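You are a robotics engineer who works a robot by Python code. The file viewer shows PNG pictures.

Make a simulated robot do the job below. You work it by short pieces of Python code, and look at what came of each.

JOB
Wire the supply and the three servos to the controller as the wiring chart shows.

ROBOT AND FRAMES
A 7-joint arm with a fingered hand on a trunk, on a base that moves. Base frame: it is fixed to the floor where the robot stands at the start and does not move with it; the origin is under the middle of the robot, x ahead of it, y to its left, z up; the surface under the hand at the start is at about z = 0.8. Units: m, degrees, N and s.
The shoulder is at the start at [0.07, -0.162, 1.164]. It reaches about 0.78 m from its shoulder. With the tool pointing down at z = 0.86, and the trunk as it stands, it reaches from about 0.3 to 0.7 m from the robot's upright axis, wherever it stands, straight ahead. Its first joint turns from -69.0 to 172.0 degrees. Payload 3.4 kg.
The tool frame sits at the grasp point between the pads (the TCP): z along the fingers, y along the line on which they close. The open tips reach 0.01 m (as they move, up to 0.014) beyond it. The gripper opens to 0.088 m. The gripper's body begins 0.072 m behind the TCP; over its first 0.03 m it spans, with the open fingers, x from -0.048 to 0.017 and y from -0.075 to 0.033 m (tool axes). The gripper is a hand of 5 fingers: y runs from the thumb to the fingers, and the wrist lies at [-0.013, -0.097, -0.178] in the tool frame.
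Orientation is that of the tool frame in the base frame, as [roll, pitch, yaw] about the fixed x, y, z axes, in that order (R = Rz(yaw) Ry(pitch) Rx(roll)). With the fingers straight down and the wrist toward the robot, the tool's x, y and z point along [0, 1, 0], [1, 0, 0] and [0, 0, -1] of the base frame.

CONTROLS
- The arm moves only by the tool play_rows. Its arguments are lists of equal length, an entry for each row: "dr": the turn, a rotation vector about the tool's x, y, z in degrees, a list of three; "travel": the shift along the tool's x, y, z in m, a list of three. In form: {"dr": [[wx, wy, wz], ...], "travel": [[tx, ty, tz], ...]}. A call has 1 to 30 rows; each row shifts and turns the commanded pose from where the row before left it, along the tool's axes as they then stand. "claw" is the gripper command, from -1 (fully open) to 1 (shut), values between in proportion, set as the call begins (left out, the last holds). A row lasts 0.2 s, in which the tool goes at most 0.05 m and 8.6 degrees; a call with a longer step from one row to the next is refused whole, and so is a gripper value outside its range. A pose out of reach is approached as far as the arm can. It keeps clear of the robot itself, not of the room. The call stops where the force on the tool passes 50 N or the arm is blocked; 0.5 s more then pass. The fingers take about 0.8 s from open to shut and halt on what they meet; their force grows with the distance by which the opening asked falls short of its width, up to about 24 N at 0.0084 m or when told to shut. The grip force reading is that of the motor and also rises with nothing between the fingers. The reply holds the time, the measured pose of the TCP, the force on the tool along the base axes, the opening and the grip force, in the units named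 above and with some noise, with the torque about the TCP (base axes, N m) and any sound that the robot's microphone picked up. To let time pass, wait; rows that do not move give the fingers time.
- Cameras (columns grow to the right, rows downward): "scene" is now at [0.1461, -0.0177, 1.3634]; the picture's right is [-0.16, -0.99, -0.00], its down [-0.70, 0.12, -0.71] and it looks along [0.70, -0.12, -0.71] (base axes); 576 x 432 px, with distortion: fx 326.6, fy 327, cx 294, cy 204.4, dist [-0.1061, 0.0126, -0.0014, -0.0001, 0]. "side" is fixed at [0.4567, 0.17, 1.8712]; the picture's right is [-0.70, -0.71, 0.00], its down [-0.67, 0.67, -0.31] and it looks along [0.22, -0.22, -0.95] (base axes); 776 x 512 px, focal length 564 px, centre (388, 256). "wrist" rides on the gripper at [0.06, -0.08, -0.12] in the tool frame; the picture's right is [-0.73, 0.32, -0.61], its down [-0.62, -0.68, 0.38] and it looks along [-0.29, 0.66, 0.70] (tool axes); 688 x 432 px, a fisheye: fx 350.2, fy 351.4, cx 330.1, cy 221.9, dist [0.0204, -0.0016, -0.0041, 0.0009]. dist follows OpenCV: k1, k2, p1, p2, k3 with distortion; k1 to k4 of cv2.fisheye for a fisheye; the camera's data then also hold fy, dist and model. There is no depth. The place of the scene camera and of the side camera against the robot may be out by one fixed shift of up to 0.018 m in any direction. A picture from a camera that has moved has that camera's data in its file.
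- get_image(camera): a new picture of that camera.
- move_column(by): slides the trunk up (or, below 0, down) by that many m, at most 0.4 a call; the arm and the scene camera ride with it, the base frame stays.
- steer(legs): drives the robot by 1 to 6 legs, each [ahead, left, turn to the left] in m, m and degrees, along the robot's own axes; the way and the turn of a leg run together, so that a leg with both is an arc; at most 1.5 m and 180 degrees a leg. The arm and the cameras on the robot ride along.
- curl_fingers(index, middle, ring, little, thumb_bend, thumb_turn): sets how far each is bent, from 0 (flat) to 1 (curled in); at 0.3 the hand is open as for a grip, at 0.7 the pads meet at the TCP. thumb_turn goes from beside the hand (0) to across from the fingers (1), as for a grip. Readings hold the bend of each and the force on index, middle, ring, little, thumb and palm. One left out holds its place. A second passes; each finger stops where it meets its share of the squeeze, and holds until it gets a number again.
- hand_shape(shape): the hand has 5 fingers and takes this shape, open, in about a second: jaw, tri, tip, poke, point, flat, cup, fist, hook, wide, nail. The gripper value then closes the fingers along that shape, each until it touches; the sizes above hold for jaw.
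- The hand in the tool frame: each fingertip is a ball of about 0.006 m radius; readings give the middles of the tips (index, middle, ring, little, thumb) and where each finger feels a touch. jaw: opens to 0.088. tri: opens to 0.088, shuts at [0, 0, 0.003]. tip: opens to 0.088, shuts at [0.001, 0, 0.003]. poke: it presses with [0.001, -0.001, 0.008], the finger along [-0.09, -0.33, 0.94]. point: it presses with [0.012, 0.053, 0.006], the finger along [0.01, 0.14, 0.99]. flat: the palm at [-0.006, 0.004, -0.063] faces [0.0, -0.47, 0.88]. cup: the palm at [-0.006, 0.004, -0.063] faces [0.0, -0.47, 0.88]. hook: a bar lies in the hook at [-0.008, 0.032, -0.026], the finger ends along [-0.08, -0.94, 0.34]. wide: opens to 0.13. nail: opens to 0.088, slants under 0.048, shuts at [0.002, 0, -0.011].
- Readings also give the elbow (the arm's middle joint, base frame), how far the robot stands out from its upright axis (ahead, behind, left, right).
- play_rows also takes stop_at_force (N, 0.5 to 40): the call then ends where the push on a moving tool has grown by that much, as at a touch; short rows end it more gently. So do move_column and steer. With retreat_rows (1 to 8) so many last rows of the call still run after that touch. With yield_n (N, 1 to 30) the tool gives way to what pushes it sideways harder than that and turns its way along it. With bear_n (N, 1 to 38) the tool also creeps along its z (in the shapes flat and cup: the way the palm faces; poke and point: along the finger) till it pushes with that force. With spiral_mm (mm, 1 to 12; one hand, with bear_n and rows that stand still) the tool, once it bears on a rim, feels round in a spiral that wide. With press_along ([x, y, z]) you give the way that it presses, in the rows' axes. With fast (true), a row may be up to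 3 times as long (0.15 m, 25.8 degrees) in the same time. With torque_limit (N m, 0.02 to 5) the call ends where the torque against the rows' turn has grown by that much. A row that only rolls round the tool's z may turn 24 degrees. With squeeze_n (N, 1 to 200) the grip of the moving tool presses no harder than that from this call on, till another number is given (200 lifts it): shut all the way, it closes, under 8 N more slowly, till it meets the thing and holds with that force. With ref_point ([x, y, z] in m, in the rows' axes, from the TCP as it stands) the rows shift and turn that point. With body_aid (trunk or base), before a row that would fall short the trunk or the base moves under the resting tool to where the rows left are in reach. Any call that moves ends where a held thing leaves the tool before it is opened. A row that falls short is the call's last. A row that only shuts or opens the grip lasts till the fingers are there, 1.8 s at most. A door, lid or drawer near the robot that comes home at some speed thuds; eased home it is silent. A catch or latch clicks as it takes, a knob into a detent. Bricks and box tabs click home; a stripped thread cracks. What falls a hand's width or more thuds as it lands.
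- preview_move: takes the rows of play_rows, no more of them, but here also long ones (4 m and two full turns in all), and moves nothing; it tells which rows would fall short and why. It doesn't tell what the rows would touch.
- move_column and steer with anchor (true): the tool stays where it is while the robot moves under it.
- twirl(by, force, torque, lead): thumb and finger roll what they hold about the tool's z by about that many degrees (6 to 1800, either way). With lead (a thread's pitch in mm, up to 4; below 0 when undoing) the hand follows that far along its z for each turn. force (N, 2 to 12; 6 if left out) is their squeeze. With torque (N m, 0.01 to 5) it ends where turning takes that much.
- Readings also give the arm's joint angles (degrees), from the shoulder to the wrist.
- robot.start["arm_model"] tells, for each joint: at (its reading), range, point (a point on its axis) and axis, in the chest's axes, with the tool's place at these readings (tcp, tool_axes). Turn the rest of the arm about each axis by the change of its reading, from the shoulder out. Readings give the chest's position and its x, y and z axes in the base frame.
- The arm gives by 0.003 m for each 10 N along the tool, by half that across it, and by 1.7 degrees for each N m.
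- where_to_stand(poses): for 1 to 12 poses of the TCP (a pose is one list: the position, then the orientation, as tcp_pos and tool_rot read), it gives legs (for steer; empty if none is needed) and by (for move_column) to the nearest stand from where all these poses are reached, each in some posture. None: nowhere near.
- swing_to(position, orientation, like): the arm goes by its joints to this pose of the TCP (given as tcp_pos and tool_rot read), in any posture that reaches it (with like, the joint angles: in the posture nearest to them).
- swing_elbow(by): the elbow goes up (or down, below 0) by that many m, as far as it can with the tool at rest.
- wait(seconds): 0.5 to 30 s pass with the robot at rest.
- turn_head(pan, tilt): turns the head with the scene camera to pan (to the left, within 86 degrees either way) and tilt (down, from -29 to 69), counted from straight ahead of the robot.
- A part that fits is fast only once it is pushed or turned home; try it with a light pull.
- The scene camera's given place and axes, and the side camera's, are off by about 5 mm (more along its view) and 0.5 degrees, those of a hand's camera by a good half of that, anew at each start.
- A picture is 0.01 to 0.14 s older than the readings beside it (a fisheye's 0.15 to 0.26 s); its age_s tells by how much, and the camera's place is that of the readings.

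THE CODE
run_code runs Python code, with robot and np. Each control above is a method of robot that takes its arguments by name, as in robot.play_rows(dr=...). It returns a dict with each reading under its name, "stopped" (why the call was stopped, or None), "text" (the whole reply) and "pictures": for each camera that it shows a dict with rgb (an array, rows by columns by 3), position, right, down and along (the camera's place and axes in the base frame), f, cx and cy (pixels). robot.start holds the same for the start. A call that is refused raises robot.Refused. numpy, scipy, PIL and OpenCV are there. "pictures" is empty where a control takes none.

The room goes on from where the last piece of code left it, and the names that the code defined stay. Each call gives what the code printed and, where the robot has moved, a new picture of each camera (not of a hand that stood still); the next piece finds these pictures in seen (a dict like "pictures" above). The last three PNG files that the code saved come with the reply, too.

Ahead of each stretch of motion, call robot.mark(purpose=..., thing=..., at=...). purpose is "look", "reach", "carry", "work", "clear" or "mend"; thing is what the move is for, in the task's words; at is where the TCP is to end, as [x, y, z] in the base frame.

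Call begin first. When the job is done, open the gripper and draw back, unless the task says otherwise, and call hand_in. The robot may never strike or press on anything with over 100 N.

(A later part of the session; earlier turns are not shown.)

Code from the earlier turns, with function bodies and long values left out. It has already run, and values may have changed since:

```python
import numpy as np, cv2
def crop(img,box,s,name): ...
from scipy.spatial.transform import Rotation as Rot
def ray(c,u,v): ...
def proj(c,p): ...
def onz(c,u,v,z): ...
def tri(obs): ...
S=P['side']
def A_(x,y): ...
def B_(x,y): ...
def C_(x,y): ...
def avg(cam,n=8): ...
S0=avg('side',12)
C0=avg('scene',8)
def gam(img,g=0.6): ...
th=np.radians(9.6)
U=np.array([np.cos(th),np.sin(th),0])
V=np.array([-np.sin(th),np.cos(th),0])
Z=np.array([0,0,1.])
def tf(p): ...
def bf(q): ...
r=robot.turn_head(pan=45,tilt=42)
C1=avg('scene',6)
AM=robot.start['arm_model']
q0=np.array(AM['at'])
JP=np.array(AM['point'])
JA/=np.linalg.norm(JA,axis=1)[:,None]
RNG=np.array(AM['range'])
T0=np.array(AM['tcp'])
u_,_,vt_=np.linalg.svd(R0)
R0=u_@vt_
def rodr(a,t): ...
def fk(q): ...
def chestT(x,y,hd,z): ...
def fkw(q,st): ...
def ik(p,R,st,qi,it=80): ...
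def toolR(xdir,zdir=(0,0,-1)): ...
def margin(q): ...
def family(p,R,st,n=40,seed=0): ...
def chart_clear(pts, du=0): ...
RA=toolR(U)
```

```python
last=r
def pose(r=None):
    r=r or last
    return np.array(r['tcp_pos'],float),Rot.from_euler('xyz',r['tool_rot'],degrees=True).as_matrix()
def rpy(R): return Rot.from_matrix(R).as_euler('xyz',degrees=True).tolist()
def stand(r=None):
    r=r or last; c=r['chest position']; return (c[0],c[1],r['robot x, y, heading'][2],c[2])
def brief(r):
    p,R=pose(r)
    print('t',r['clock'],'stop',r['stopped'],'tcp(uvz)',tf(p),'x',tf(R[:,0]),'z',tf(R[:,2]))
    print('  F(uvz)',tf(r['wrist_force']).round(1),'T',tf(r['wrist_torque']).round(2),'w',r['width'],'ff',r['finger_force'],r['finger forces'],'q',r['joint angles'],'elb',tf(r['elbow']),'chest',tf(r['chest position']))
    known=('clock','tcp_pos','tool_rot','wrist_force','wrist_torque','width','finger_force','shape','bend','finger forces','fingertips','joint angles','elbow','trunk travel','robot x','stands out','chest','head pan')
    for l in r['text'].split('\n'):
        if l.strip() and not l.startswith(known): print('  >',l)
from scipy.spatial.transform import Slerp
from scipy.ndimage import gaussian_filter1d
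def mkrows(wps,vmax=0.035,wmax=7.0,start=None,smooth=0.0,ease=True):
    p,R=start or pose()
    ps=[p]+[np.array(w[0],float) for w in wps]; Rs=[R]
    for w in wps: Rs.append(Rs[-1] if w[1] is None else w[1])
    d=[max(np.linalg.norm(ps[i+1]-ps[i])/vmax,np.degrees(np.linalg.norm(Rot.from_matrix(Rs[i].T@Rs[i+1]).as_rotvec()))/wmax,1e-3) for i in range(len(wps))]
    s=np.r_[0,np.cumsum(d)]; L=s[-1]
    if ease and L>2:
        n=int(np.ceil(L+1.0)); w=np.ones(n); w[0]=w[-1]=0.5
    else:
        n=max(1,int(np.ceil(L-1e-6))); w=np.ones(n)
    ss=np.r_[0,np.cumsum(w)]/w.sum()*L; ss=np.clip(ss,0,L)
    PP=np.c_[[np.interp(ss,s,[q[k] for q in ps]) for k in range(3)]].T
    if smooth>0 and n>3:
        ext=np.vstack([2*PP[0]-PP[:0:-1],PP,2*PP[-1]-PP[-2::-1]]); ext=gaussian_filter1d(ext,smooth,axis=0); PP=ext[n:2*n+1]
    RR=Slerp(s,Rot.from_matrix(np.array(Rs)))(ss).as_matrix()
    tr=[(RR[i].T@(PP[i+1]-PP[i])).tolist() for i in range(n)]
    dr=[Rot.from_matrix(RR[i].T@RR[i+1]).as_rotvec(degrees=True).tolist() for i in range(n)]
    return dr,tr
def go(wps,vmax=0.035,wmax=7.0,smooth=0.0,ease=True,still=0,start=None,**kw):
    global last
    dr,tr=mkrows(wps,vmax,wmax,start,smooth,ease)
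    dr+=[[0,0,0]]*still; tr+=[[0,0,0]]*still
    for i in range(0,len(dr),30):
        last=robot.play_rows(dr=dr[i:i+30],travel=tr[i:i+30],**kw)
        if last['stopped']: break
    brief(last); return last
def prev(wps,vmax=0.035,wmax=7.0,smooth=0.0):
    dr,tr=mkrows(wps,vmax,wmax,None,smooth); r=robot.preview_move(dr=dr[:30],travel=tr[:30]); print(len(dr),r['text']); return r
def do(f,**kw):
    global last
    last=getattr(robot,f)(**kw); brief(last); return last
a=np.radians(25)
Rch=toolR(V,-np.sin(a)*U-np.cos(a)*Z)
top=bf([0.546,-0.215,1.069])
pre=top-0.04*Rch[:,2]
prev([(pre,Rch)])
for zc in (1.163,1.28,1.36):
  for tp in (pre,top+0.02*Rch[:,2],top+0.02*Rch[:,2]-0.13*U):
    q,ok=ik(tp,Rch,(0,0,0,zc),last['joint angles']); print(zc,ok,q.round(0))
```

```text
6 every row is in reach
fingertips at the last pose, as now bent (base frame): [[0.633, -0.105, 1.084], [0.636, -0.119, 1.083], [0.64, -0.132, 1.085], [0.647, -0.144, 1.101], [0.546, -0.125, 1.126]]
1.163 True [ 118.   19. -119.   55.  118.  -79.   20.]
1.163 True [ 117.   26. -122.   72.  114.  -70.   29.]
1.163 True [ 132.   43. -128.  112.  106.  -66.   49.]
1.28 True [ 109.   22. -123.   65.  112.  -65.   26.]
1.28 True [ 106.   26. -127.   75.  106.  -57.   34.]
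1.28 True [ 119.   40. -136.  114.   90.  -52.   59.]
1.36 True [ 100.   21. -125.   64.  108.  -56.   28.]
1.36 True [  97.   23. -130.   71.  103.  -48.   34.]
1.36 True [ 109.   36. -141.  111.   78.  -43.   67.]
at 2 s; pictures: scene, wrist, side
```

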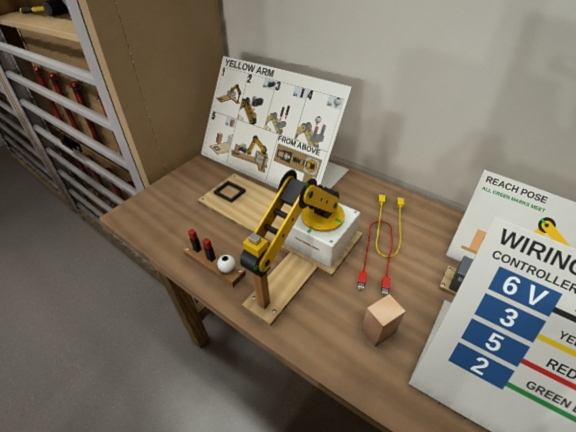

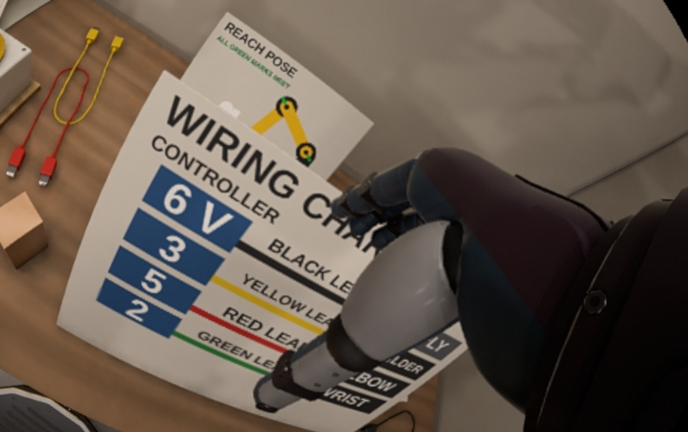

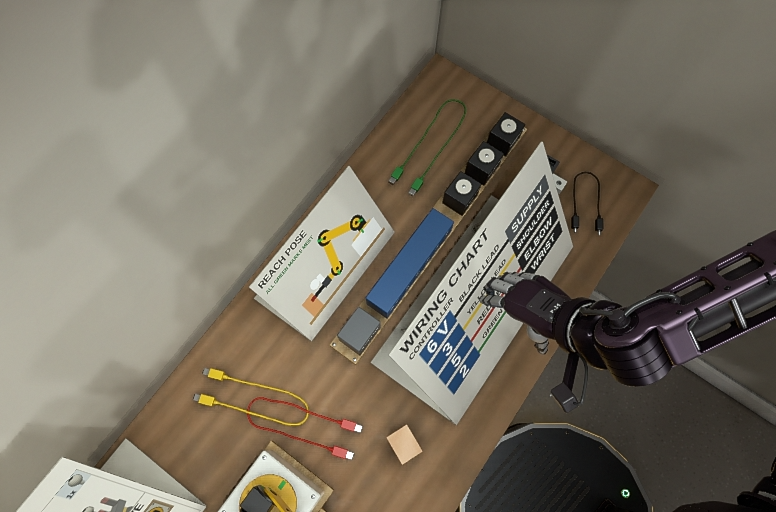

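```python
robot.mark(purpose='reach',thing='wiring chart',at=pre.tolist())
robot.turn_head(pan=-8,tilt=52)
do('move_column',by=0.12)
go([(pre+0.0*Z,Rch)],claw=-0.6)
W1=avg('wrist',6)
crop(gam(W1['rgb'],0.7),(0,0,688,432),2,'a.png')
```

```text
t 5.3 stop None tcp(uvz) [ 0.438  -0.1332  1.2386] x [0.1685 0.9857 0.0017] z [-0.0014  0.002  -1.    ]
  F(uvz) [ 0.6 -0.2  1. ] T [-0.03 -0.04  0.02] w 0.0878 ff 0.1 [0.0, 0.0, 0.0, 0.1, 0.1, 0.0] q [141.7, 30.8, -122.2, 122.1, 88.1, -62.6, 88.2] elb [ 0.2017 -0.3383  1.4934] chest [ 0.0013 -0.0014  1.2839]
t 7.7 stop None tcp(uvz) [ 0.5636 -0.2161  1.1087] x [-0.0017  1.      0.    ] z [-0.4258 -0.0007 -0.9048]
  F(uvz) [ 0.4 -0.4 -0.3] T [-0.03 -0.01 -0.01] w 0.069 ff 0.0 [0.0, 0.0, 0.0, 0.1, 0.1, 0.1] q [107.5, 22.8, -120.3, 65.2, 109.3, -66.1, 27.2] elb [ 0.3061 -0.3154  1.3599] chest [ 0.0027 -0.002   1.2844]
  > joints allow a turn about the tool's z of: [50.0, -50.0]
at 8 s; pictures: scene, wrist, side, a.png
```

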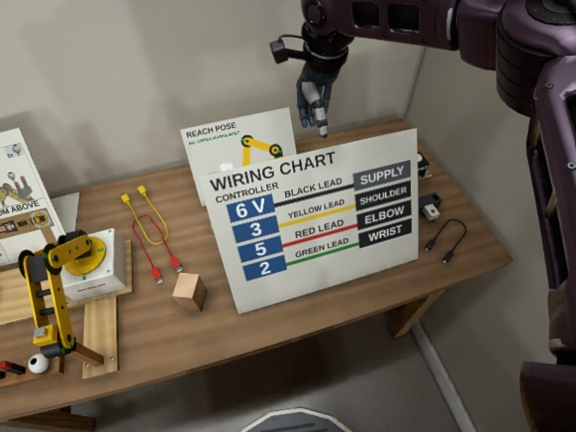

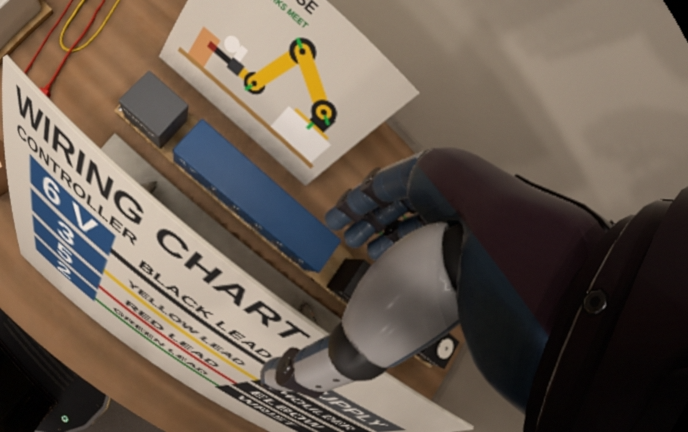

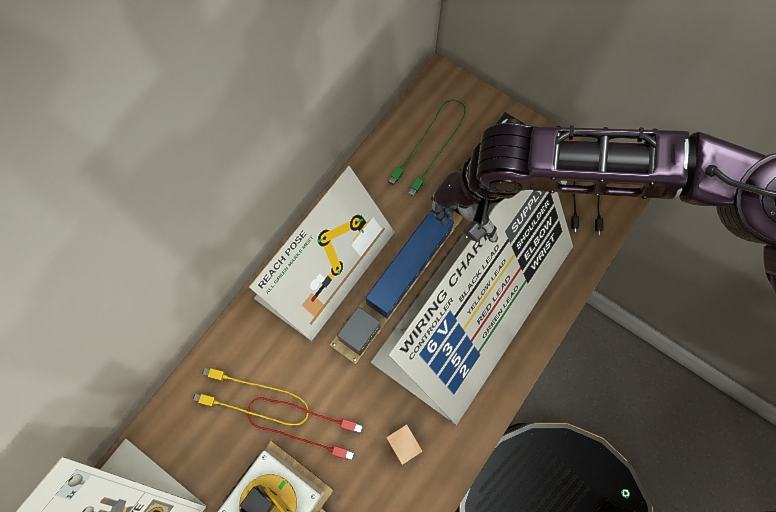

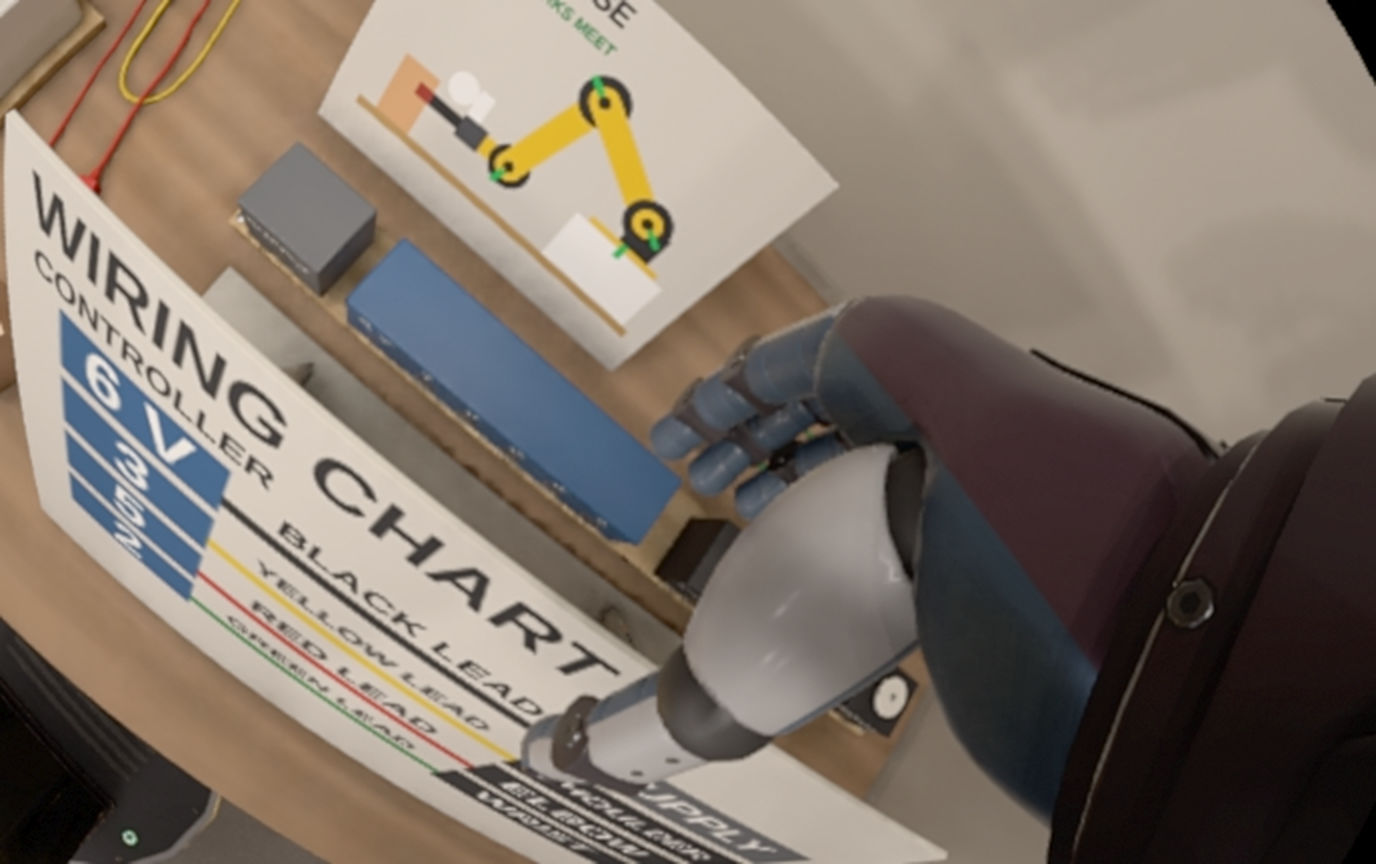

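```python
W1=avg('wrist',16)
crop(gam(W1['rgb'],0.55),(105,90,245,220),9,'a.png')
crop(gam(W1['rgb'],0.55),(225,180,365,320),9,'b.png')
def D_(x,y): return (x/2-0.5,y/2-0.5)
print(tf(tri([(S,*B_(958,220)),(W1,*D_(12,110))])[0]),tri([(S,*B_(958,220)),(W1,*D_(12,110))])[1])
print(tf(tri([(S,*A_(848,286)),(W1,*D_(947,855))])[0]),tri([(S,*A_(848,286)),(W1,*D_(947,855))])[1])
print(tf(W1['position']))
```

```text
[ 0.5482 -0.0037  1.066 ] [0.0031, 0.0031]
[ 0.5463 -0.4268  1.0626] [0.002, 0.002]
[ 0.5414 -0.1572  1.2486]
at 8 s; pictures: a.png, b.png
```

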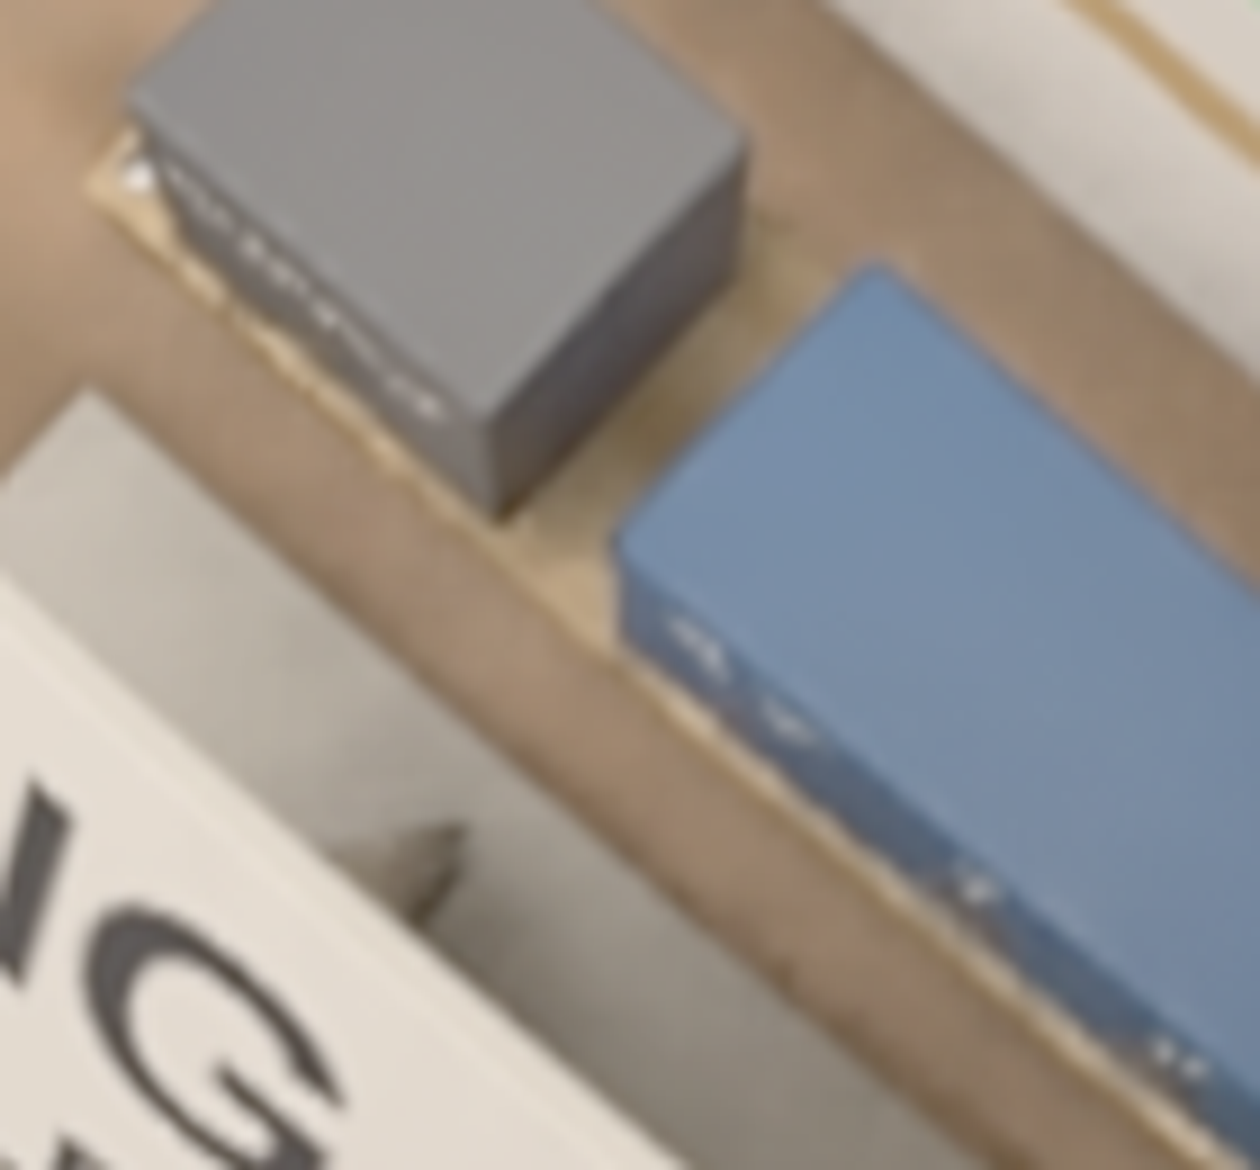

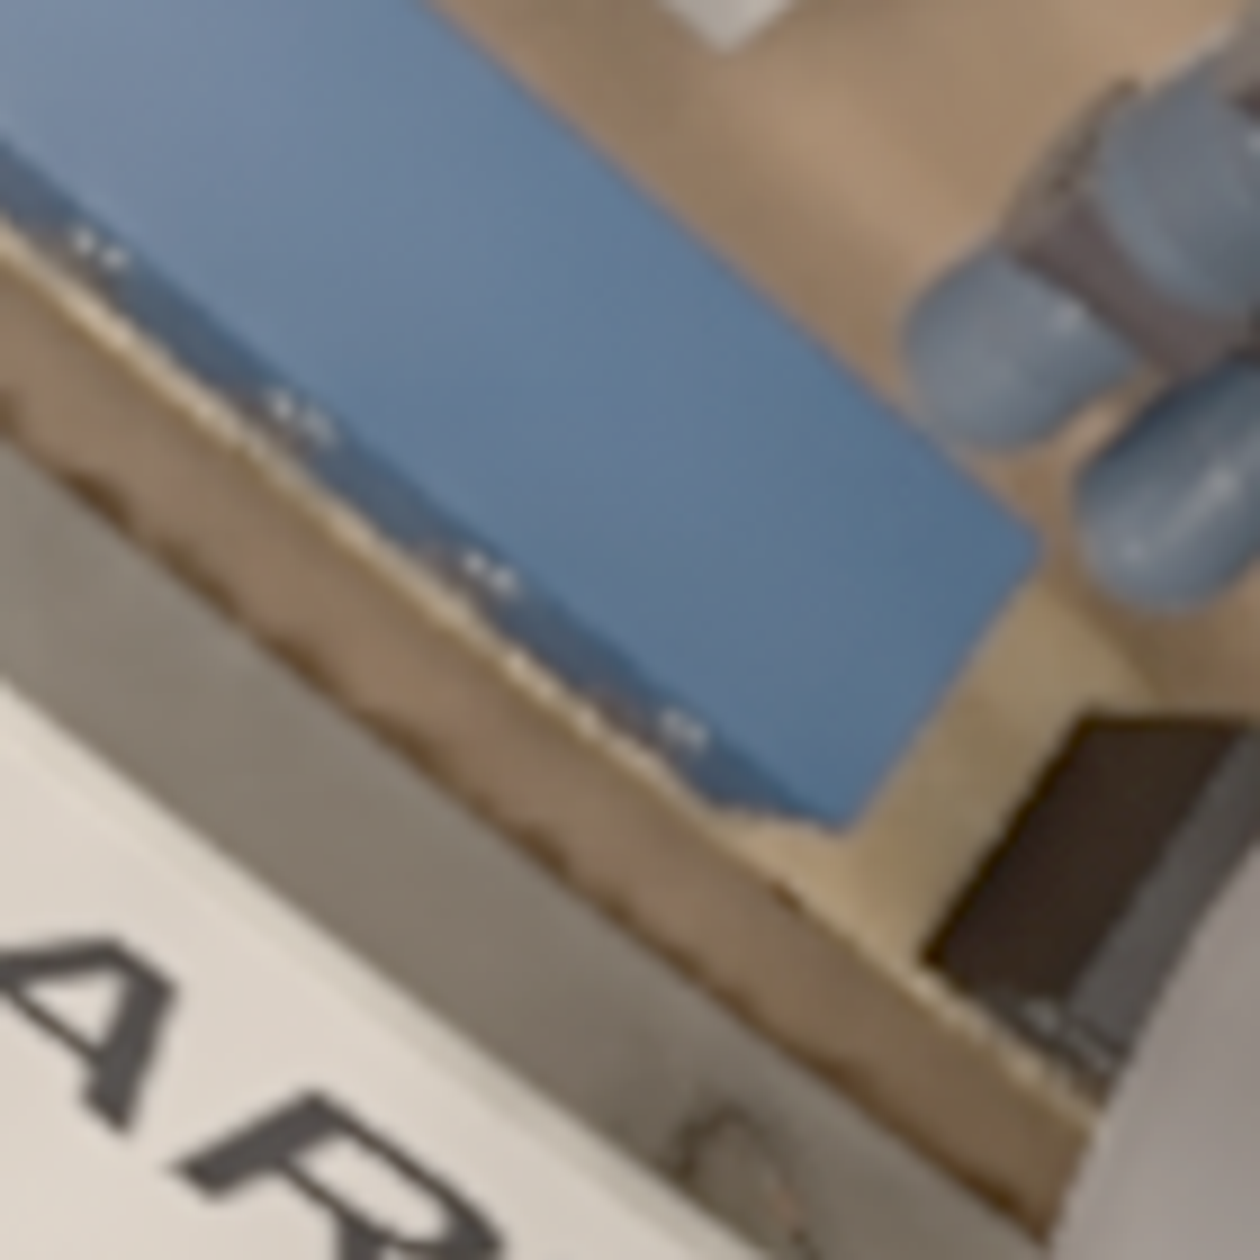

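```python
down=-np.sin(np.radians(29.5))*U-np.cos(np.radians(29.5))*Z
g=bf([0.5485,-0.208,1.065])+0.018*down
robot.mark(purpose='reach',thing='wiring chart',at=g.tolist())
go([(g,Rch)],vmax=0.02)
last=robot.play_rows(dr=[[0,0,0]]*2,travel=[[0,0,0]]*2,claw=1,squeeze_n=12); brief(last)
gp=pose()[0]
robot.mark(purpose='carry',thing='wiring chart',at=(gp-0.02*U).tolist())
go([(gp-0.02*U+0.001*Z,Rch)],vmax=0.005,stop_at_force=6)
```

```text
t 9.7 stop None tcp(uvz) [ 0.5384 -0.2066  1.0469] x [-0.0035  1.     -0.0017] z [-0.4147 -0.003  -0.91  ]
  F(uvz) [ 0.9 -0.2  0. ] T [-0.   -0.01  0.  ] w 0.069 ff 0.1 [0.1, 0.0, 0.0, 0.0, 0.0, 0.0] q [104.3, 25.2, -124.0, 75.9, 102.6, -57.2, 36.7] elb [ 0.3038 -0.3272  1.3408] chest [ 0.0009 -0.0017  1.2879]
  > joints allow a turn about the tool's z of: [60.0, -60.0]
t 13.0 stop None tcp(uvz) [ 0.5393 -0.2067  1.0465] x [-0.0052  1.     -0.0017] z [-0.4179 -0.0038 -0.9085]
  F(uvz) [0.2 0.9 0.2] T [0.04 0.01 0.08] w 0.0 ff 12.0 [6.2, 2.8, 1.3, 1.9, 11.5, 0.0] q [104.2, 25.2, -124.0, 75.9, 102.6, -57.2, 36.5] elb [ 0.3036 -0.3279  1.3422] chest [ 0.0012 -0.002   1.2878]
  > mean force: [0.32, 0.04, 0.02]
  > touch: [[0.0065, -0.0025, 0.0027], [-0.0104, -0.0024, 0.0035], [-0.0235, -0.0023, -0.0006], [-0.0365, -0.0011, -0.0099], [-0.0002, -0.0047, 0.0032]]
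  > joints allow a turn about the tool's z of: [60.0, -60.0]
t 14.5 stop None tcp(uvz) [ 0.5198 -0.2048  1.0506] x [0.0035 1.     0.    ] z [-0.4179  0.0015 -0.9085]
  F(uvz) [ 1.2 -0.7  2. ] T [0.   0.02 0.05] w 0.0 ff 11.7 [7.9, 2.6, 0.5, 1.2, 11.5, 0.0] q [105.9, 28.2, -123.6, 82.9, 99.6, -57.4, 41.5] elb [ 0.2957 -0.3413  1.3506] chest [ 0.0006 -0.0023  1.2854]
  > touch: [[0.0062, -0.002, 0.003], [-0.0103, -0.0019, 0.0027], [-0.0215, -0.0022, 0.0003], [-0.0364, -0.0027, -0.0095], [0.0004, -0.0048, 0.0022]]
  > joints allow a turn about the tool's z of: [60.0, -70.0]
at 15 s; pictures: scene, wrist, side
```

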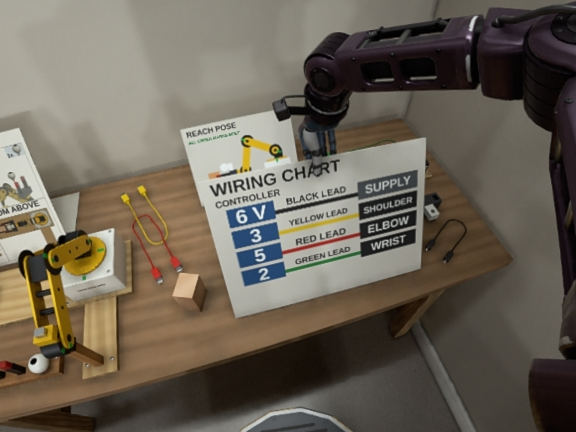

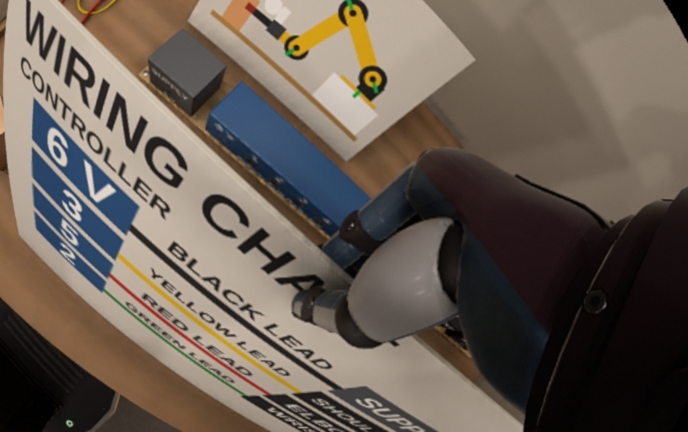

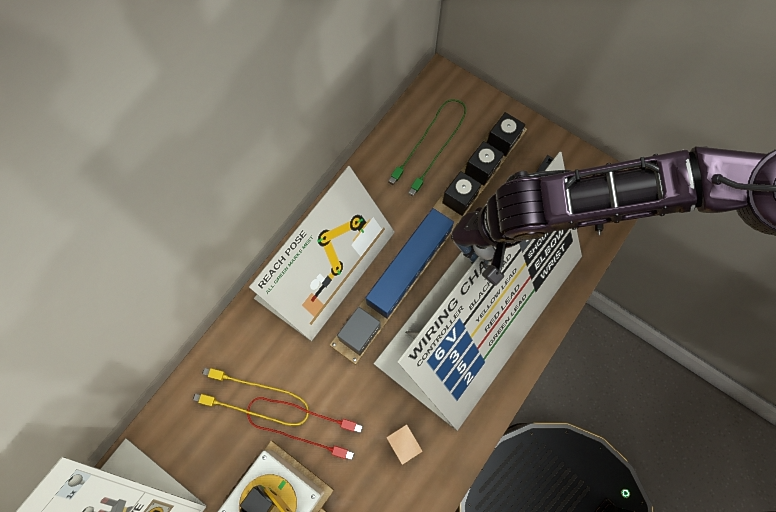

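```python
S1=avg('side',6); C1=avg('scene',6)
crop(gam(S1['rgb'],0.8),(350,130,620,450),4,'a.png')
crop(gam(C1['rgb'],0.8),(160,110,480,340),4,'b.png')
last=robot.wait(seconds=0.5); brief(last)
```

```text
t 15.0 stop None tcp(uvz) [ 0.5198 -0.2049  1.0502] x [0.0052 1.     0.    ] z [-0.4194  0.0022 -0.9078]
  F(uvz) [ 2.7 -1.   1.3] T [0.02 0.03 0.03] w 0.0 ff 11.9 [8.0, 2.6, 0.5, 1.1, 11.5, 0.0] q [105.8, 28.2, -123.6, 82.8, 99.6, -57.5, 41.4] elb [ 0.2957 -0.3413  1.3506] chest [ 0.0007 -0.0024  1.2853]
  > mean force: [1.66, -0.2, 1.41]
  > touch: [[0.0059, -0.001, 0.0034], [-0.0099, -0.0015, 0.003], [-0.0214, -0.0026, 0.0001], [-0.0357, -0.0031, -0.0095], [0.0001, -0.0052, 0.003]]
at 15 s; pictures: scene, wrist, side, a.png, b.png
```

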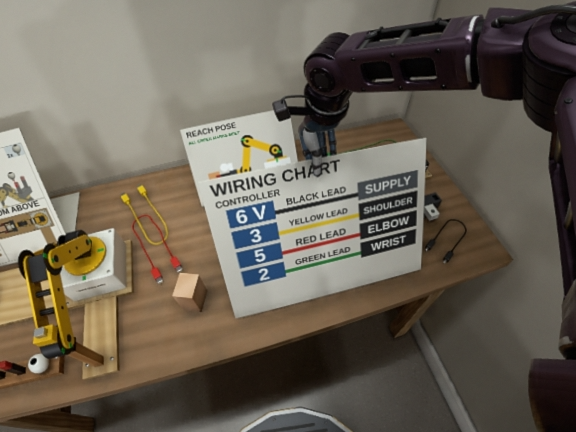

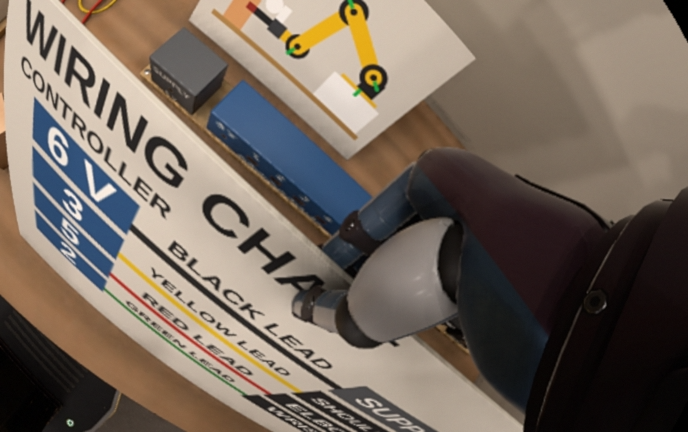

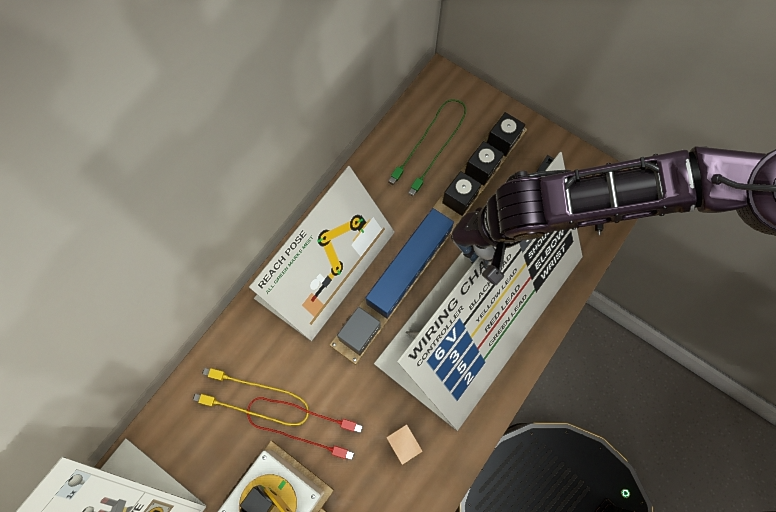

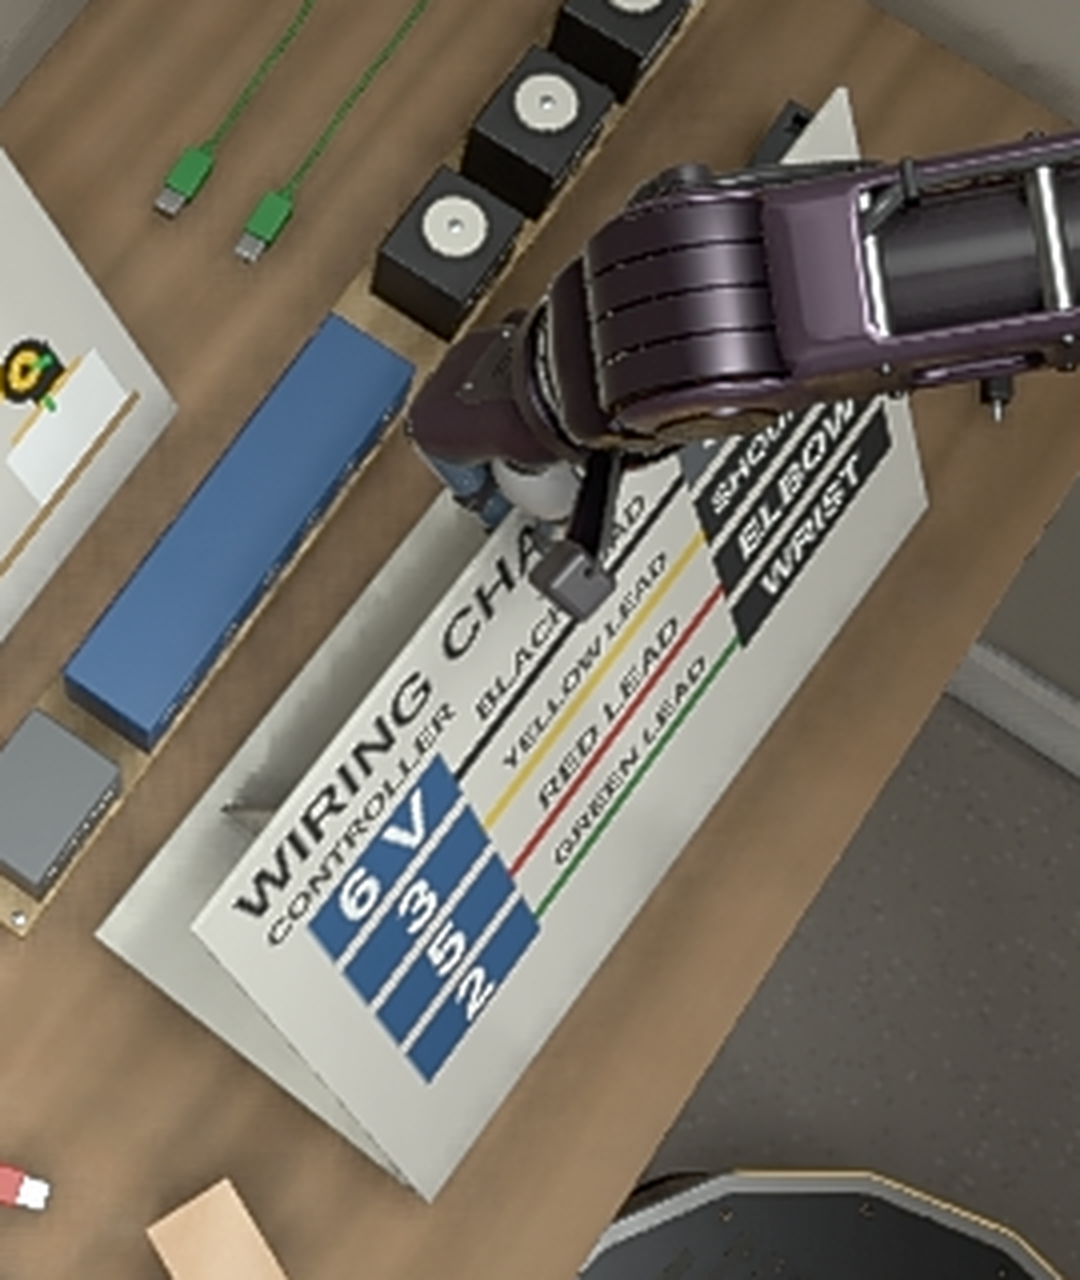

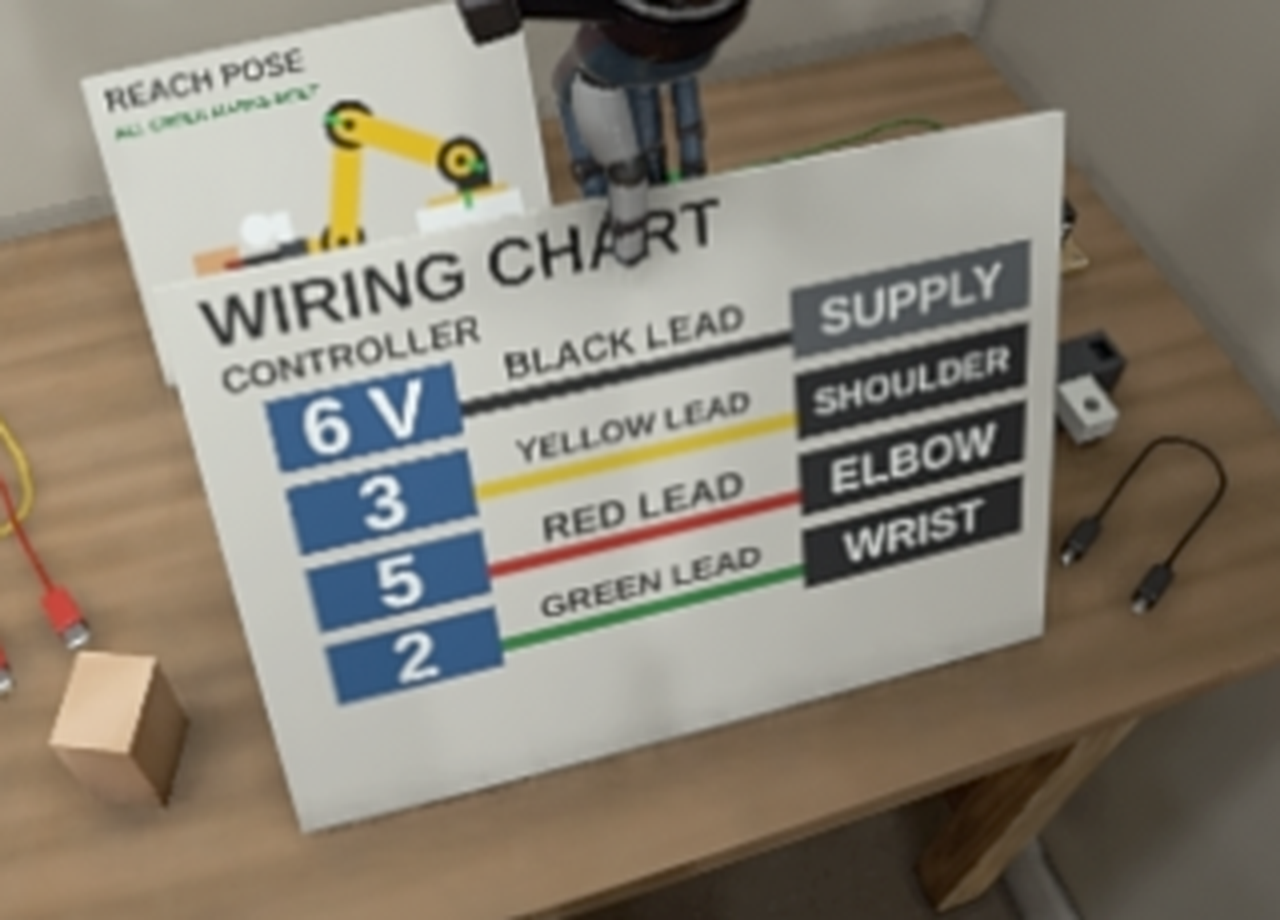

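```python
def E_(x,y): return (350+x/4-0.5,130+y/4-0.5)
for n,p,z in (('BL',(430,1201),.8),('BR',(929,505),.8),('footL',(96,936),.8),('TL',(191,927),1.07),('TR',(843,88),1.07)): print(n,tf(onz(S,*E_(*p),z)))
def Rplug(ang,pitch):
    d=np.cos(np.radians(ang))*U+np.sin(np.radians(ang))*V; a=np.radians(pitch)
    return toolR(d*np.cos(a)+Z*np.sin(a),d*np.sin(a)-Z*np.cos(a))
import itertools,time
t0=time.time()
res=[]
for pitch in (0,15):
 for hd in (-15,9.6,35):
  for dv in (0.0,0.15,0.3,0.45):
    for zc in (1.2,1.33):
        tp=bf([0.595,-0.2,0.825]); b=bf([0.09,-0.2+dv,0]); st=(b[0],b[1],hd,zc)
        F=family(tp,Rplug(0,pitch),st,12)
        if F:
            sc=[(chart_clear(fkw(q,st)[2],-0.125),margin(q),q) for q in F]; sc.sort(key=lambda x:-min(x[0]-0.04,x[1]/300))
            print(pitch,hd,dv,zc,len(F),round(sc[0][0],3),round(sc[0][1]),sc[0][2].round(0),tf(fkw(sc[0][2],st)[2][3]).round(2))
print(time.time()-t0)
```

```text
BL [0.3877 0.0035 0.8   ]
BR [ 0.3683 -0.4189  0.8   ]
footL [ 0.5809 -0.0046  0.8   ]
TL [ 0.5298 -0.0024  1.07  ]
TR [ 0.5103 -0.4229  1.07  ]
0 -15 0.15 1.2 1 0.041 0 [  82.  -22. -135.   46.  -92.   81.  -41.] [ 0.39 -0.22  1.14]
0 -15 0.3 1.2 1 0.044 9 [  86.   -3. -136.   54.  -97.   72.  -48.] [ 0.38 -0.17  1.16]
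0 -15 0.45 1.2 8 0.032 0 [ 82. -13. 147.  33.  -8.  44. -90.] [0.38 0.   1.13]
0 9.6 0.15 1.2 2 0.103 5 [  92.   10. -140.   78.  -92.   76.  -20.] [ 0.47 -0.25  1.19]
0 9.6 0.3 1.2 3 0.091 2 [  95.   30. -145.   82. -102.   69.  -30.] [ 0.44 -0.2   1.2 ]
0 9.6 0.3 1.33 4 0.082 7 [ 65. -16. 123.  53.  28.  31. -84.] [0.43 0.   1.19]
0 9.6 0.45 1.2 5 0.095 16 [  86.   -1.  131.   68.   33.   23. -118.] [0.47 0.07 1.16]
0 9.6 0.45 1.33 6 0.061 23 [ 59.  10. 124.  26.  28.  36. -93.] [0.41 0.01 1.16]
0 35 0.0 1.33 2 0.09 2 [ 71. -21. 140.  56.  13.  46. -51.] [ 0.43 -0.11  1.21]
0 35 0.15 1.2 4 0.116 1 [ 97. -12. 146.  99.   9.  19. -72.] [0.48 0.01 1.22]
0 35 0.15 1.33 6 0.09 7 [ 67. -16. 126.  74.  47.  29. -88.] [0.44 0.01 1.19]
0 35 0.3 1.2 7 0.128 15 [  90.    4.  132.   97. -114.  -14.   40.] [0.52 0.08 1.18]
0 35 0.3 1.33 7 0.1 23 [  61.    2.  124.   72. -106.  -24.   57.] [0.47 0.07 1.17]
0 35 0.45 1.2 6 0.12 17 [  50.   15.   92.   80.  115.   58. -155.] [0.47 0.13 1.01]
0 35 0.45 1.33 5 0.096 22 [  52.   26.  125.   49. -105.  -27.   50.] [0.47 0.08 1.15]
15 -15 0.15 1.2 1 0.03 0 [  82.  -13. -128.   66. -113.   81.  -18.] [ 0.39 -0.26  1.14]
15 -15 0.3 1.2 2 0.037 6 [  90.    1. -141.   72. -111.   64.  -22.] [ 0.37 -0.19  1.18]
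15 -15 0.3 1.33 1 0.009 0 [  50.   -2.  -84.   33. -164.   66.  -49.] [ 0.32 -0.14  1.13]
15 -15 0.45 1.2 7 0.041 0 [ 89. -18. 147.  58. -14.  16. -73.] [0.39 0.03 1.17]
15 9.6 0.0 1.2 2 0.075 0 [  88.  -11. -137.   70.  -94.   81.   -0.] [ 0.46 -0.28  1.17]
15 9.6 0.15 1.2 2 0.085 5 [  93.   12. -142.   90. -107.   74.    3.] [ 0.47 -0.26  1.19]
15 9.6 0.15 1.33 2 0.007 0 [ 20. -23.  18.  63. 113.  66. -77.] [ 0.29 -0.1   1.07]
15 9.6 0.3 1.2 5 0.067 1 [  95.   34. -146.   94. -121.   67.   -7.] [ 0.43 -0.22  1.2 ]
15 9.6 0.3 1.33 7 0.068 4 [ 68. -19. 131.  67.   4.   8. -55.] [0.43 0.02 1.2 ]
15 9.6 0.45 1.2 8 0.085 5 [ 92.   3. 142.  81. -15.  -3. -69.] [0.47 0.06 1.19]
15 9.6 0.45 1.33 7 0.062 15 [  64.    4.  132.   50.   37.    7. -100.] [0.43 0.05 1.18]
15 35 0.0 1.2 1 0.113 4 [  94.   20. -143.   94.  -96.   77.   16.] [ 0.53 -0.27  1.2 ]
15 35 0.0 1.33 1 0.0 0 [ 19. -18.  20.  67. -63. -81. 117.] [ 0.3  -0.18  1.06]
15 35 0.15 1.2 7 0.079 3 [  94.  -20.  142.  108.   68.    2. -116.] [0.45 0.04 1.2 ]
15 35 0.15 1.33 3 0.072 5 [ 69. -18. 135.  83.  26.   7. -60.] [0.44 0.02 1.2 ]
15 35 0.3 1.2 6 0.072 10 [  39.  -13.   78.  107.  129.   62. -142.] [0.38 0.11 0.97]
15 35 0.3 1.33 4 0.101 2 [ 70.   8. 145.  82.  21.  -9. -76.] [0.5  0.05 1.2 ]
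15 35 0.45 1.2 4 0.1 17 [  39.   11.   88.   90.  140.   60. -155.] [0.43 0.14 0.97]
15 35 0.45 1.33 2 0.044 26 [  27.   14.   88.   62.  138.   40. -134.] [0.39 0.1  1.07]
26.761526584625244
at 15 s; pictures: none, as the robot has not moved
```

```python
p,R=pose()
Rch2=rodr(Z,np.radians(2.6))@Rch
tgt=bf([0.424,-0.19,1.049])
robot.mark(purpose='carry',thing='wiring chart',at=tgt.tolist())
go([(tgt,Rch2)],vmax=0.012)
S1=avg('side',4)
crop(gam(S1['rgb'],0.8),(350,130,680,500),3.5,'a.png')
```

```text
t 17.4 stop None tcp(uvz) [ 0.4222 -0.1905  1.0493] x [-0.0471  0.9989 -0.0035] z [-0.4252 -0.0232 -0.9048]
  F(uvz) [ 1.1 -1.1  1. ] T [ 0.02 -0.    0.03] w 0.0 ff 11.9 [7.9, 2.8, 0.6, 1.2, 11.9, 0.1] q [110.7, 38.4, -124.7, 111.2, 86.9, -58.3, 59.2] elb [ 0.2549 -0.3832  1.3589] chest [ 0.0003 -0.0025  1.2853]
  > touch: [[0.0064, -0.002, 0.0036], [-0.0093, -0.0031, 0.0036], [-0.023, -0.0042, -0.0012], [-0.036, -0.0044, -0.0098], [0.0009, -0.0049, 0.0029]]
  > joints allow a turn about the tool's z of: [80.0, -90.0]
at 17 s; pictures: scene, wrist, side, a.png
```

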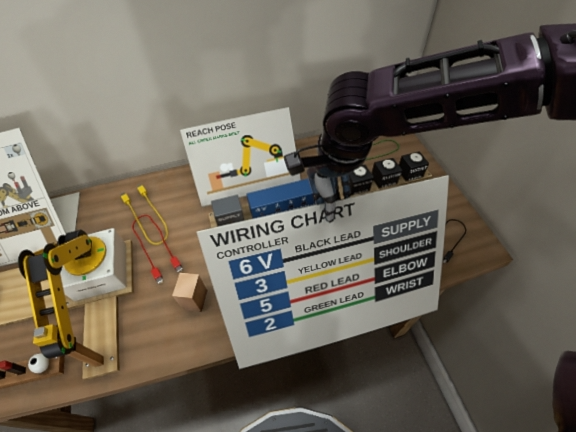

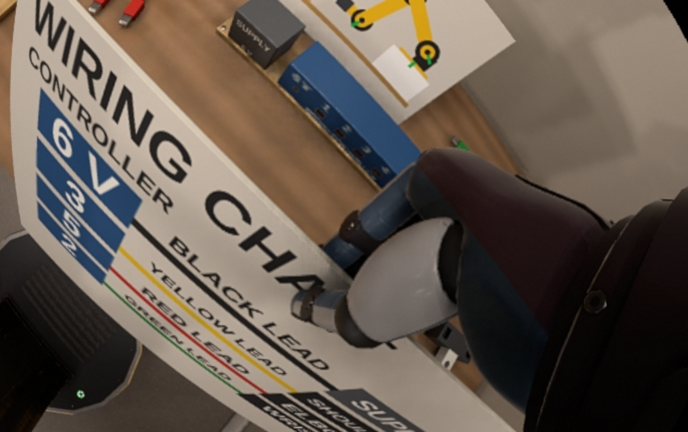

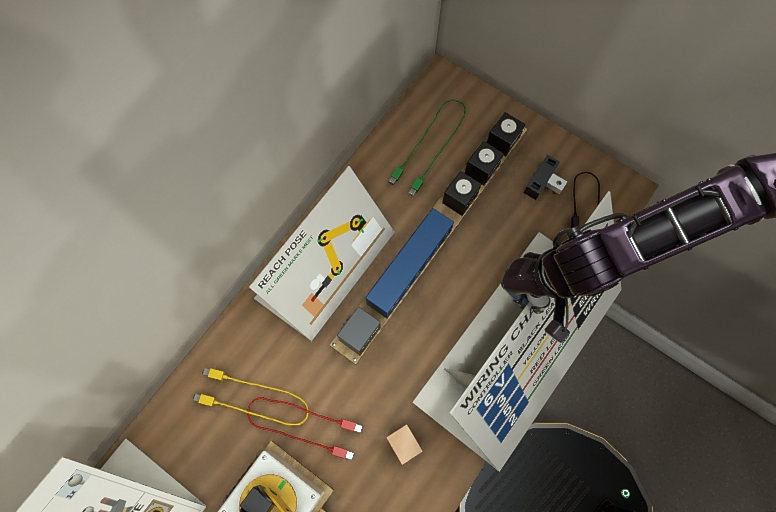

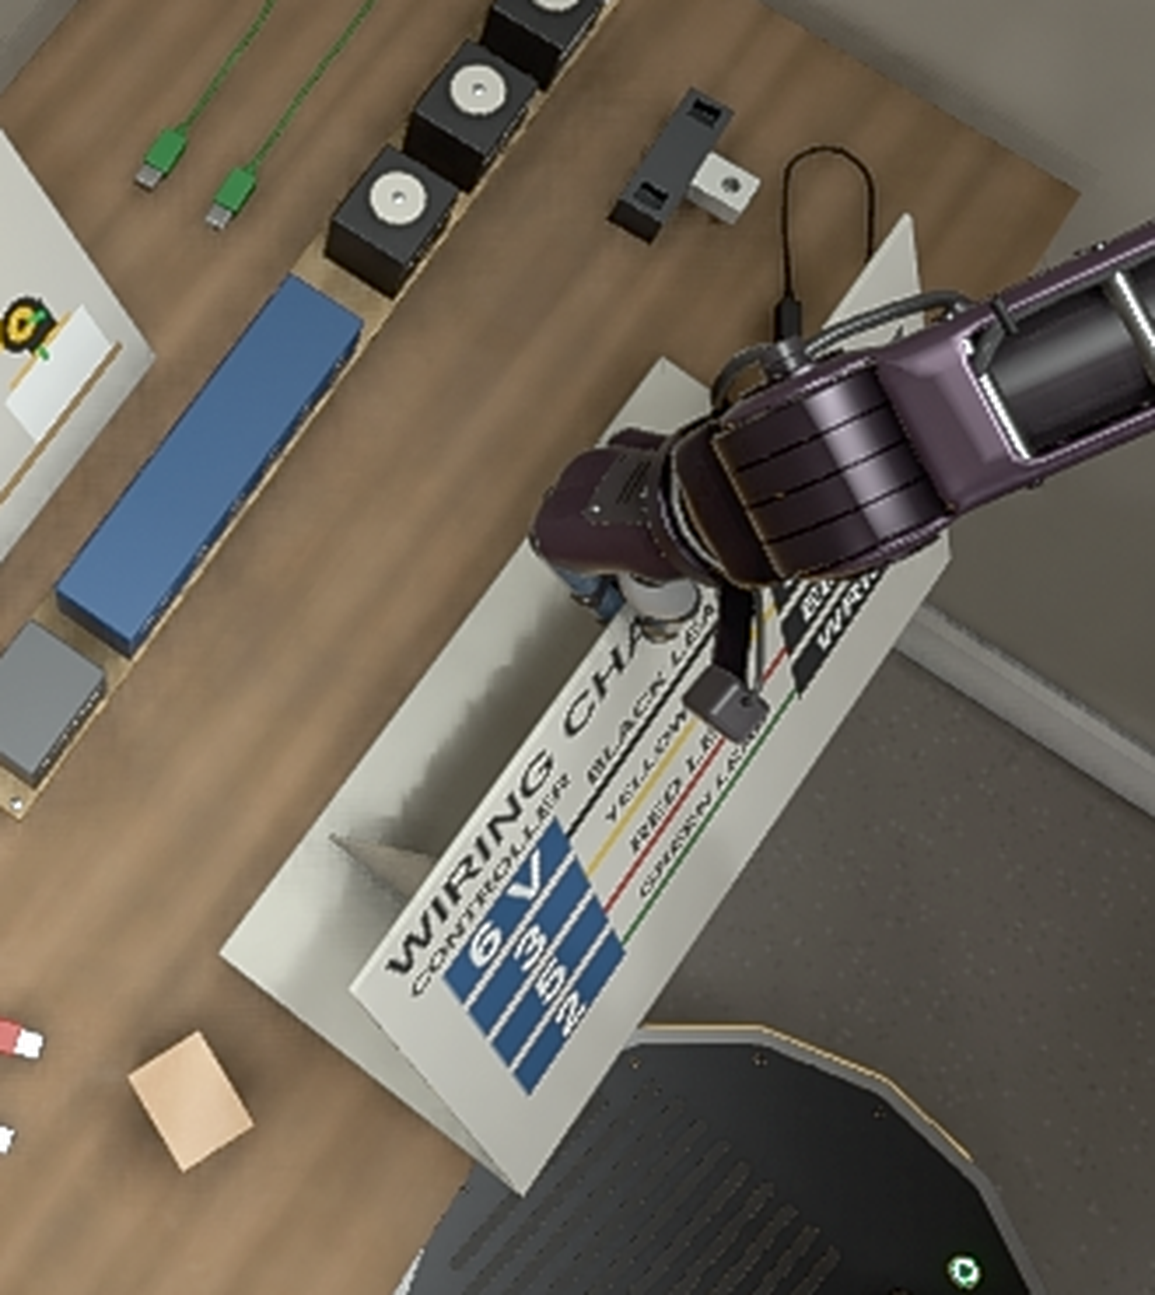

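```python
def E_(x,y): return (350+x/3.5-0.5,130+y/3.5-0.5)
for n,p,z in (('BL',(523,1195),.8),('BR',(951,563),.8),('footL',(221,953),.8),('footR',(663,358),.8),('TL',(350,989),1.07),('TR',(906,213),1.07),('edge',(470,1163),.8),('dark1',(692,88),.825),('dark2',(733,119),.825),('dark3',(662,226),.825),('dark4',(622,196),.825),('white',(760,182),.82)): print(n,tf(onz(S,*E_(*p),z)))
W2=avg('wrist',16); C2=avg('scene',16)
crop(gam(W2['rgb'],0.55),(215,0,425,200),6,'a.png')
crop(gam(C2['rgb'],0.55),(200,140,440,240),6,'b.png')
crop(gam(C2['rgb'],0.7),(110,170,210,300),9,'c.png')
```

```text
BL [0.2886 0.0185 0.8   ]
BR [ 0.2702 -0.4015  0.8   ]
footL [0.4812 0.0099 0.8   ]
footR [ 0.4641 -0.4131  0.8   ]
TL [0.4317 0.0123 1.07  ]
TR [ 0.4155 -0.4078  1.07  ]
edge [0.3187 0.0213 0.8   ]
dark1 [ 0.5383 -0.5582  0.825 ]
dark2 [ 0.5082 -0.5546  0.825 ]
dark3 [ 0.5068 -0.4711  0.825 ]
dark4 [ 0.5355 -0.4739  0.825 ]
white [ 0.4748 -0.5314  0.82  ]
at 17 s; pictures: a.png, b.png, c.png
```

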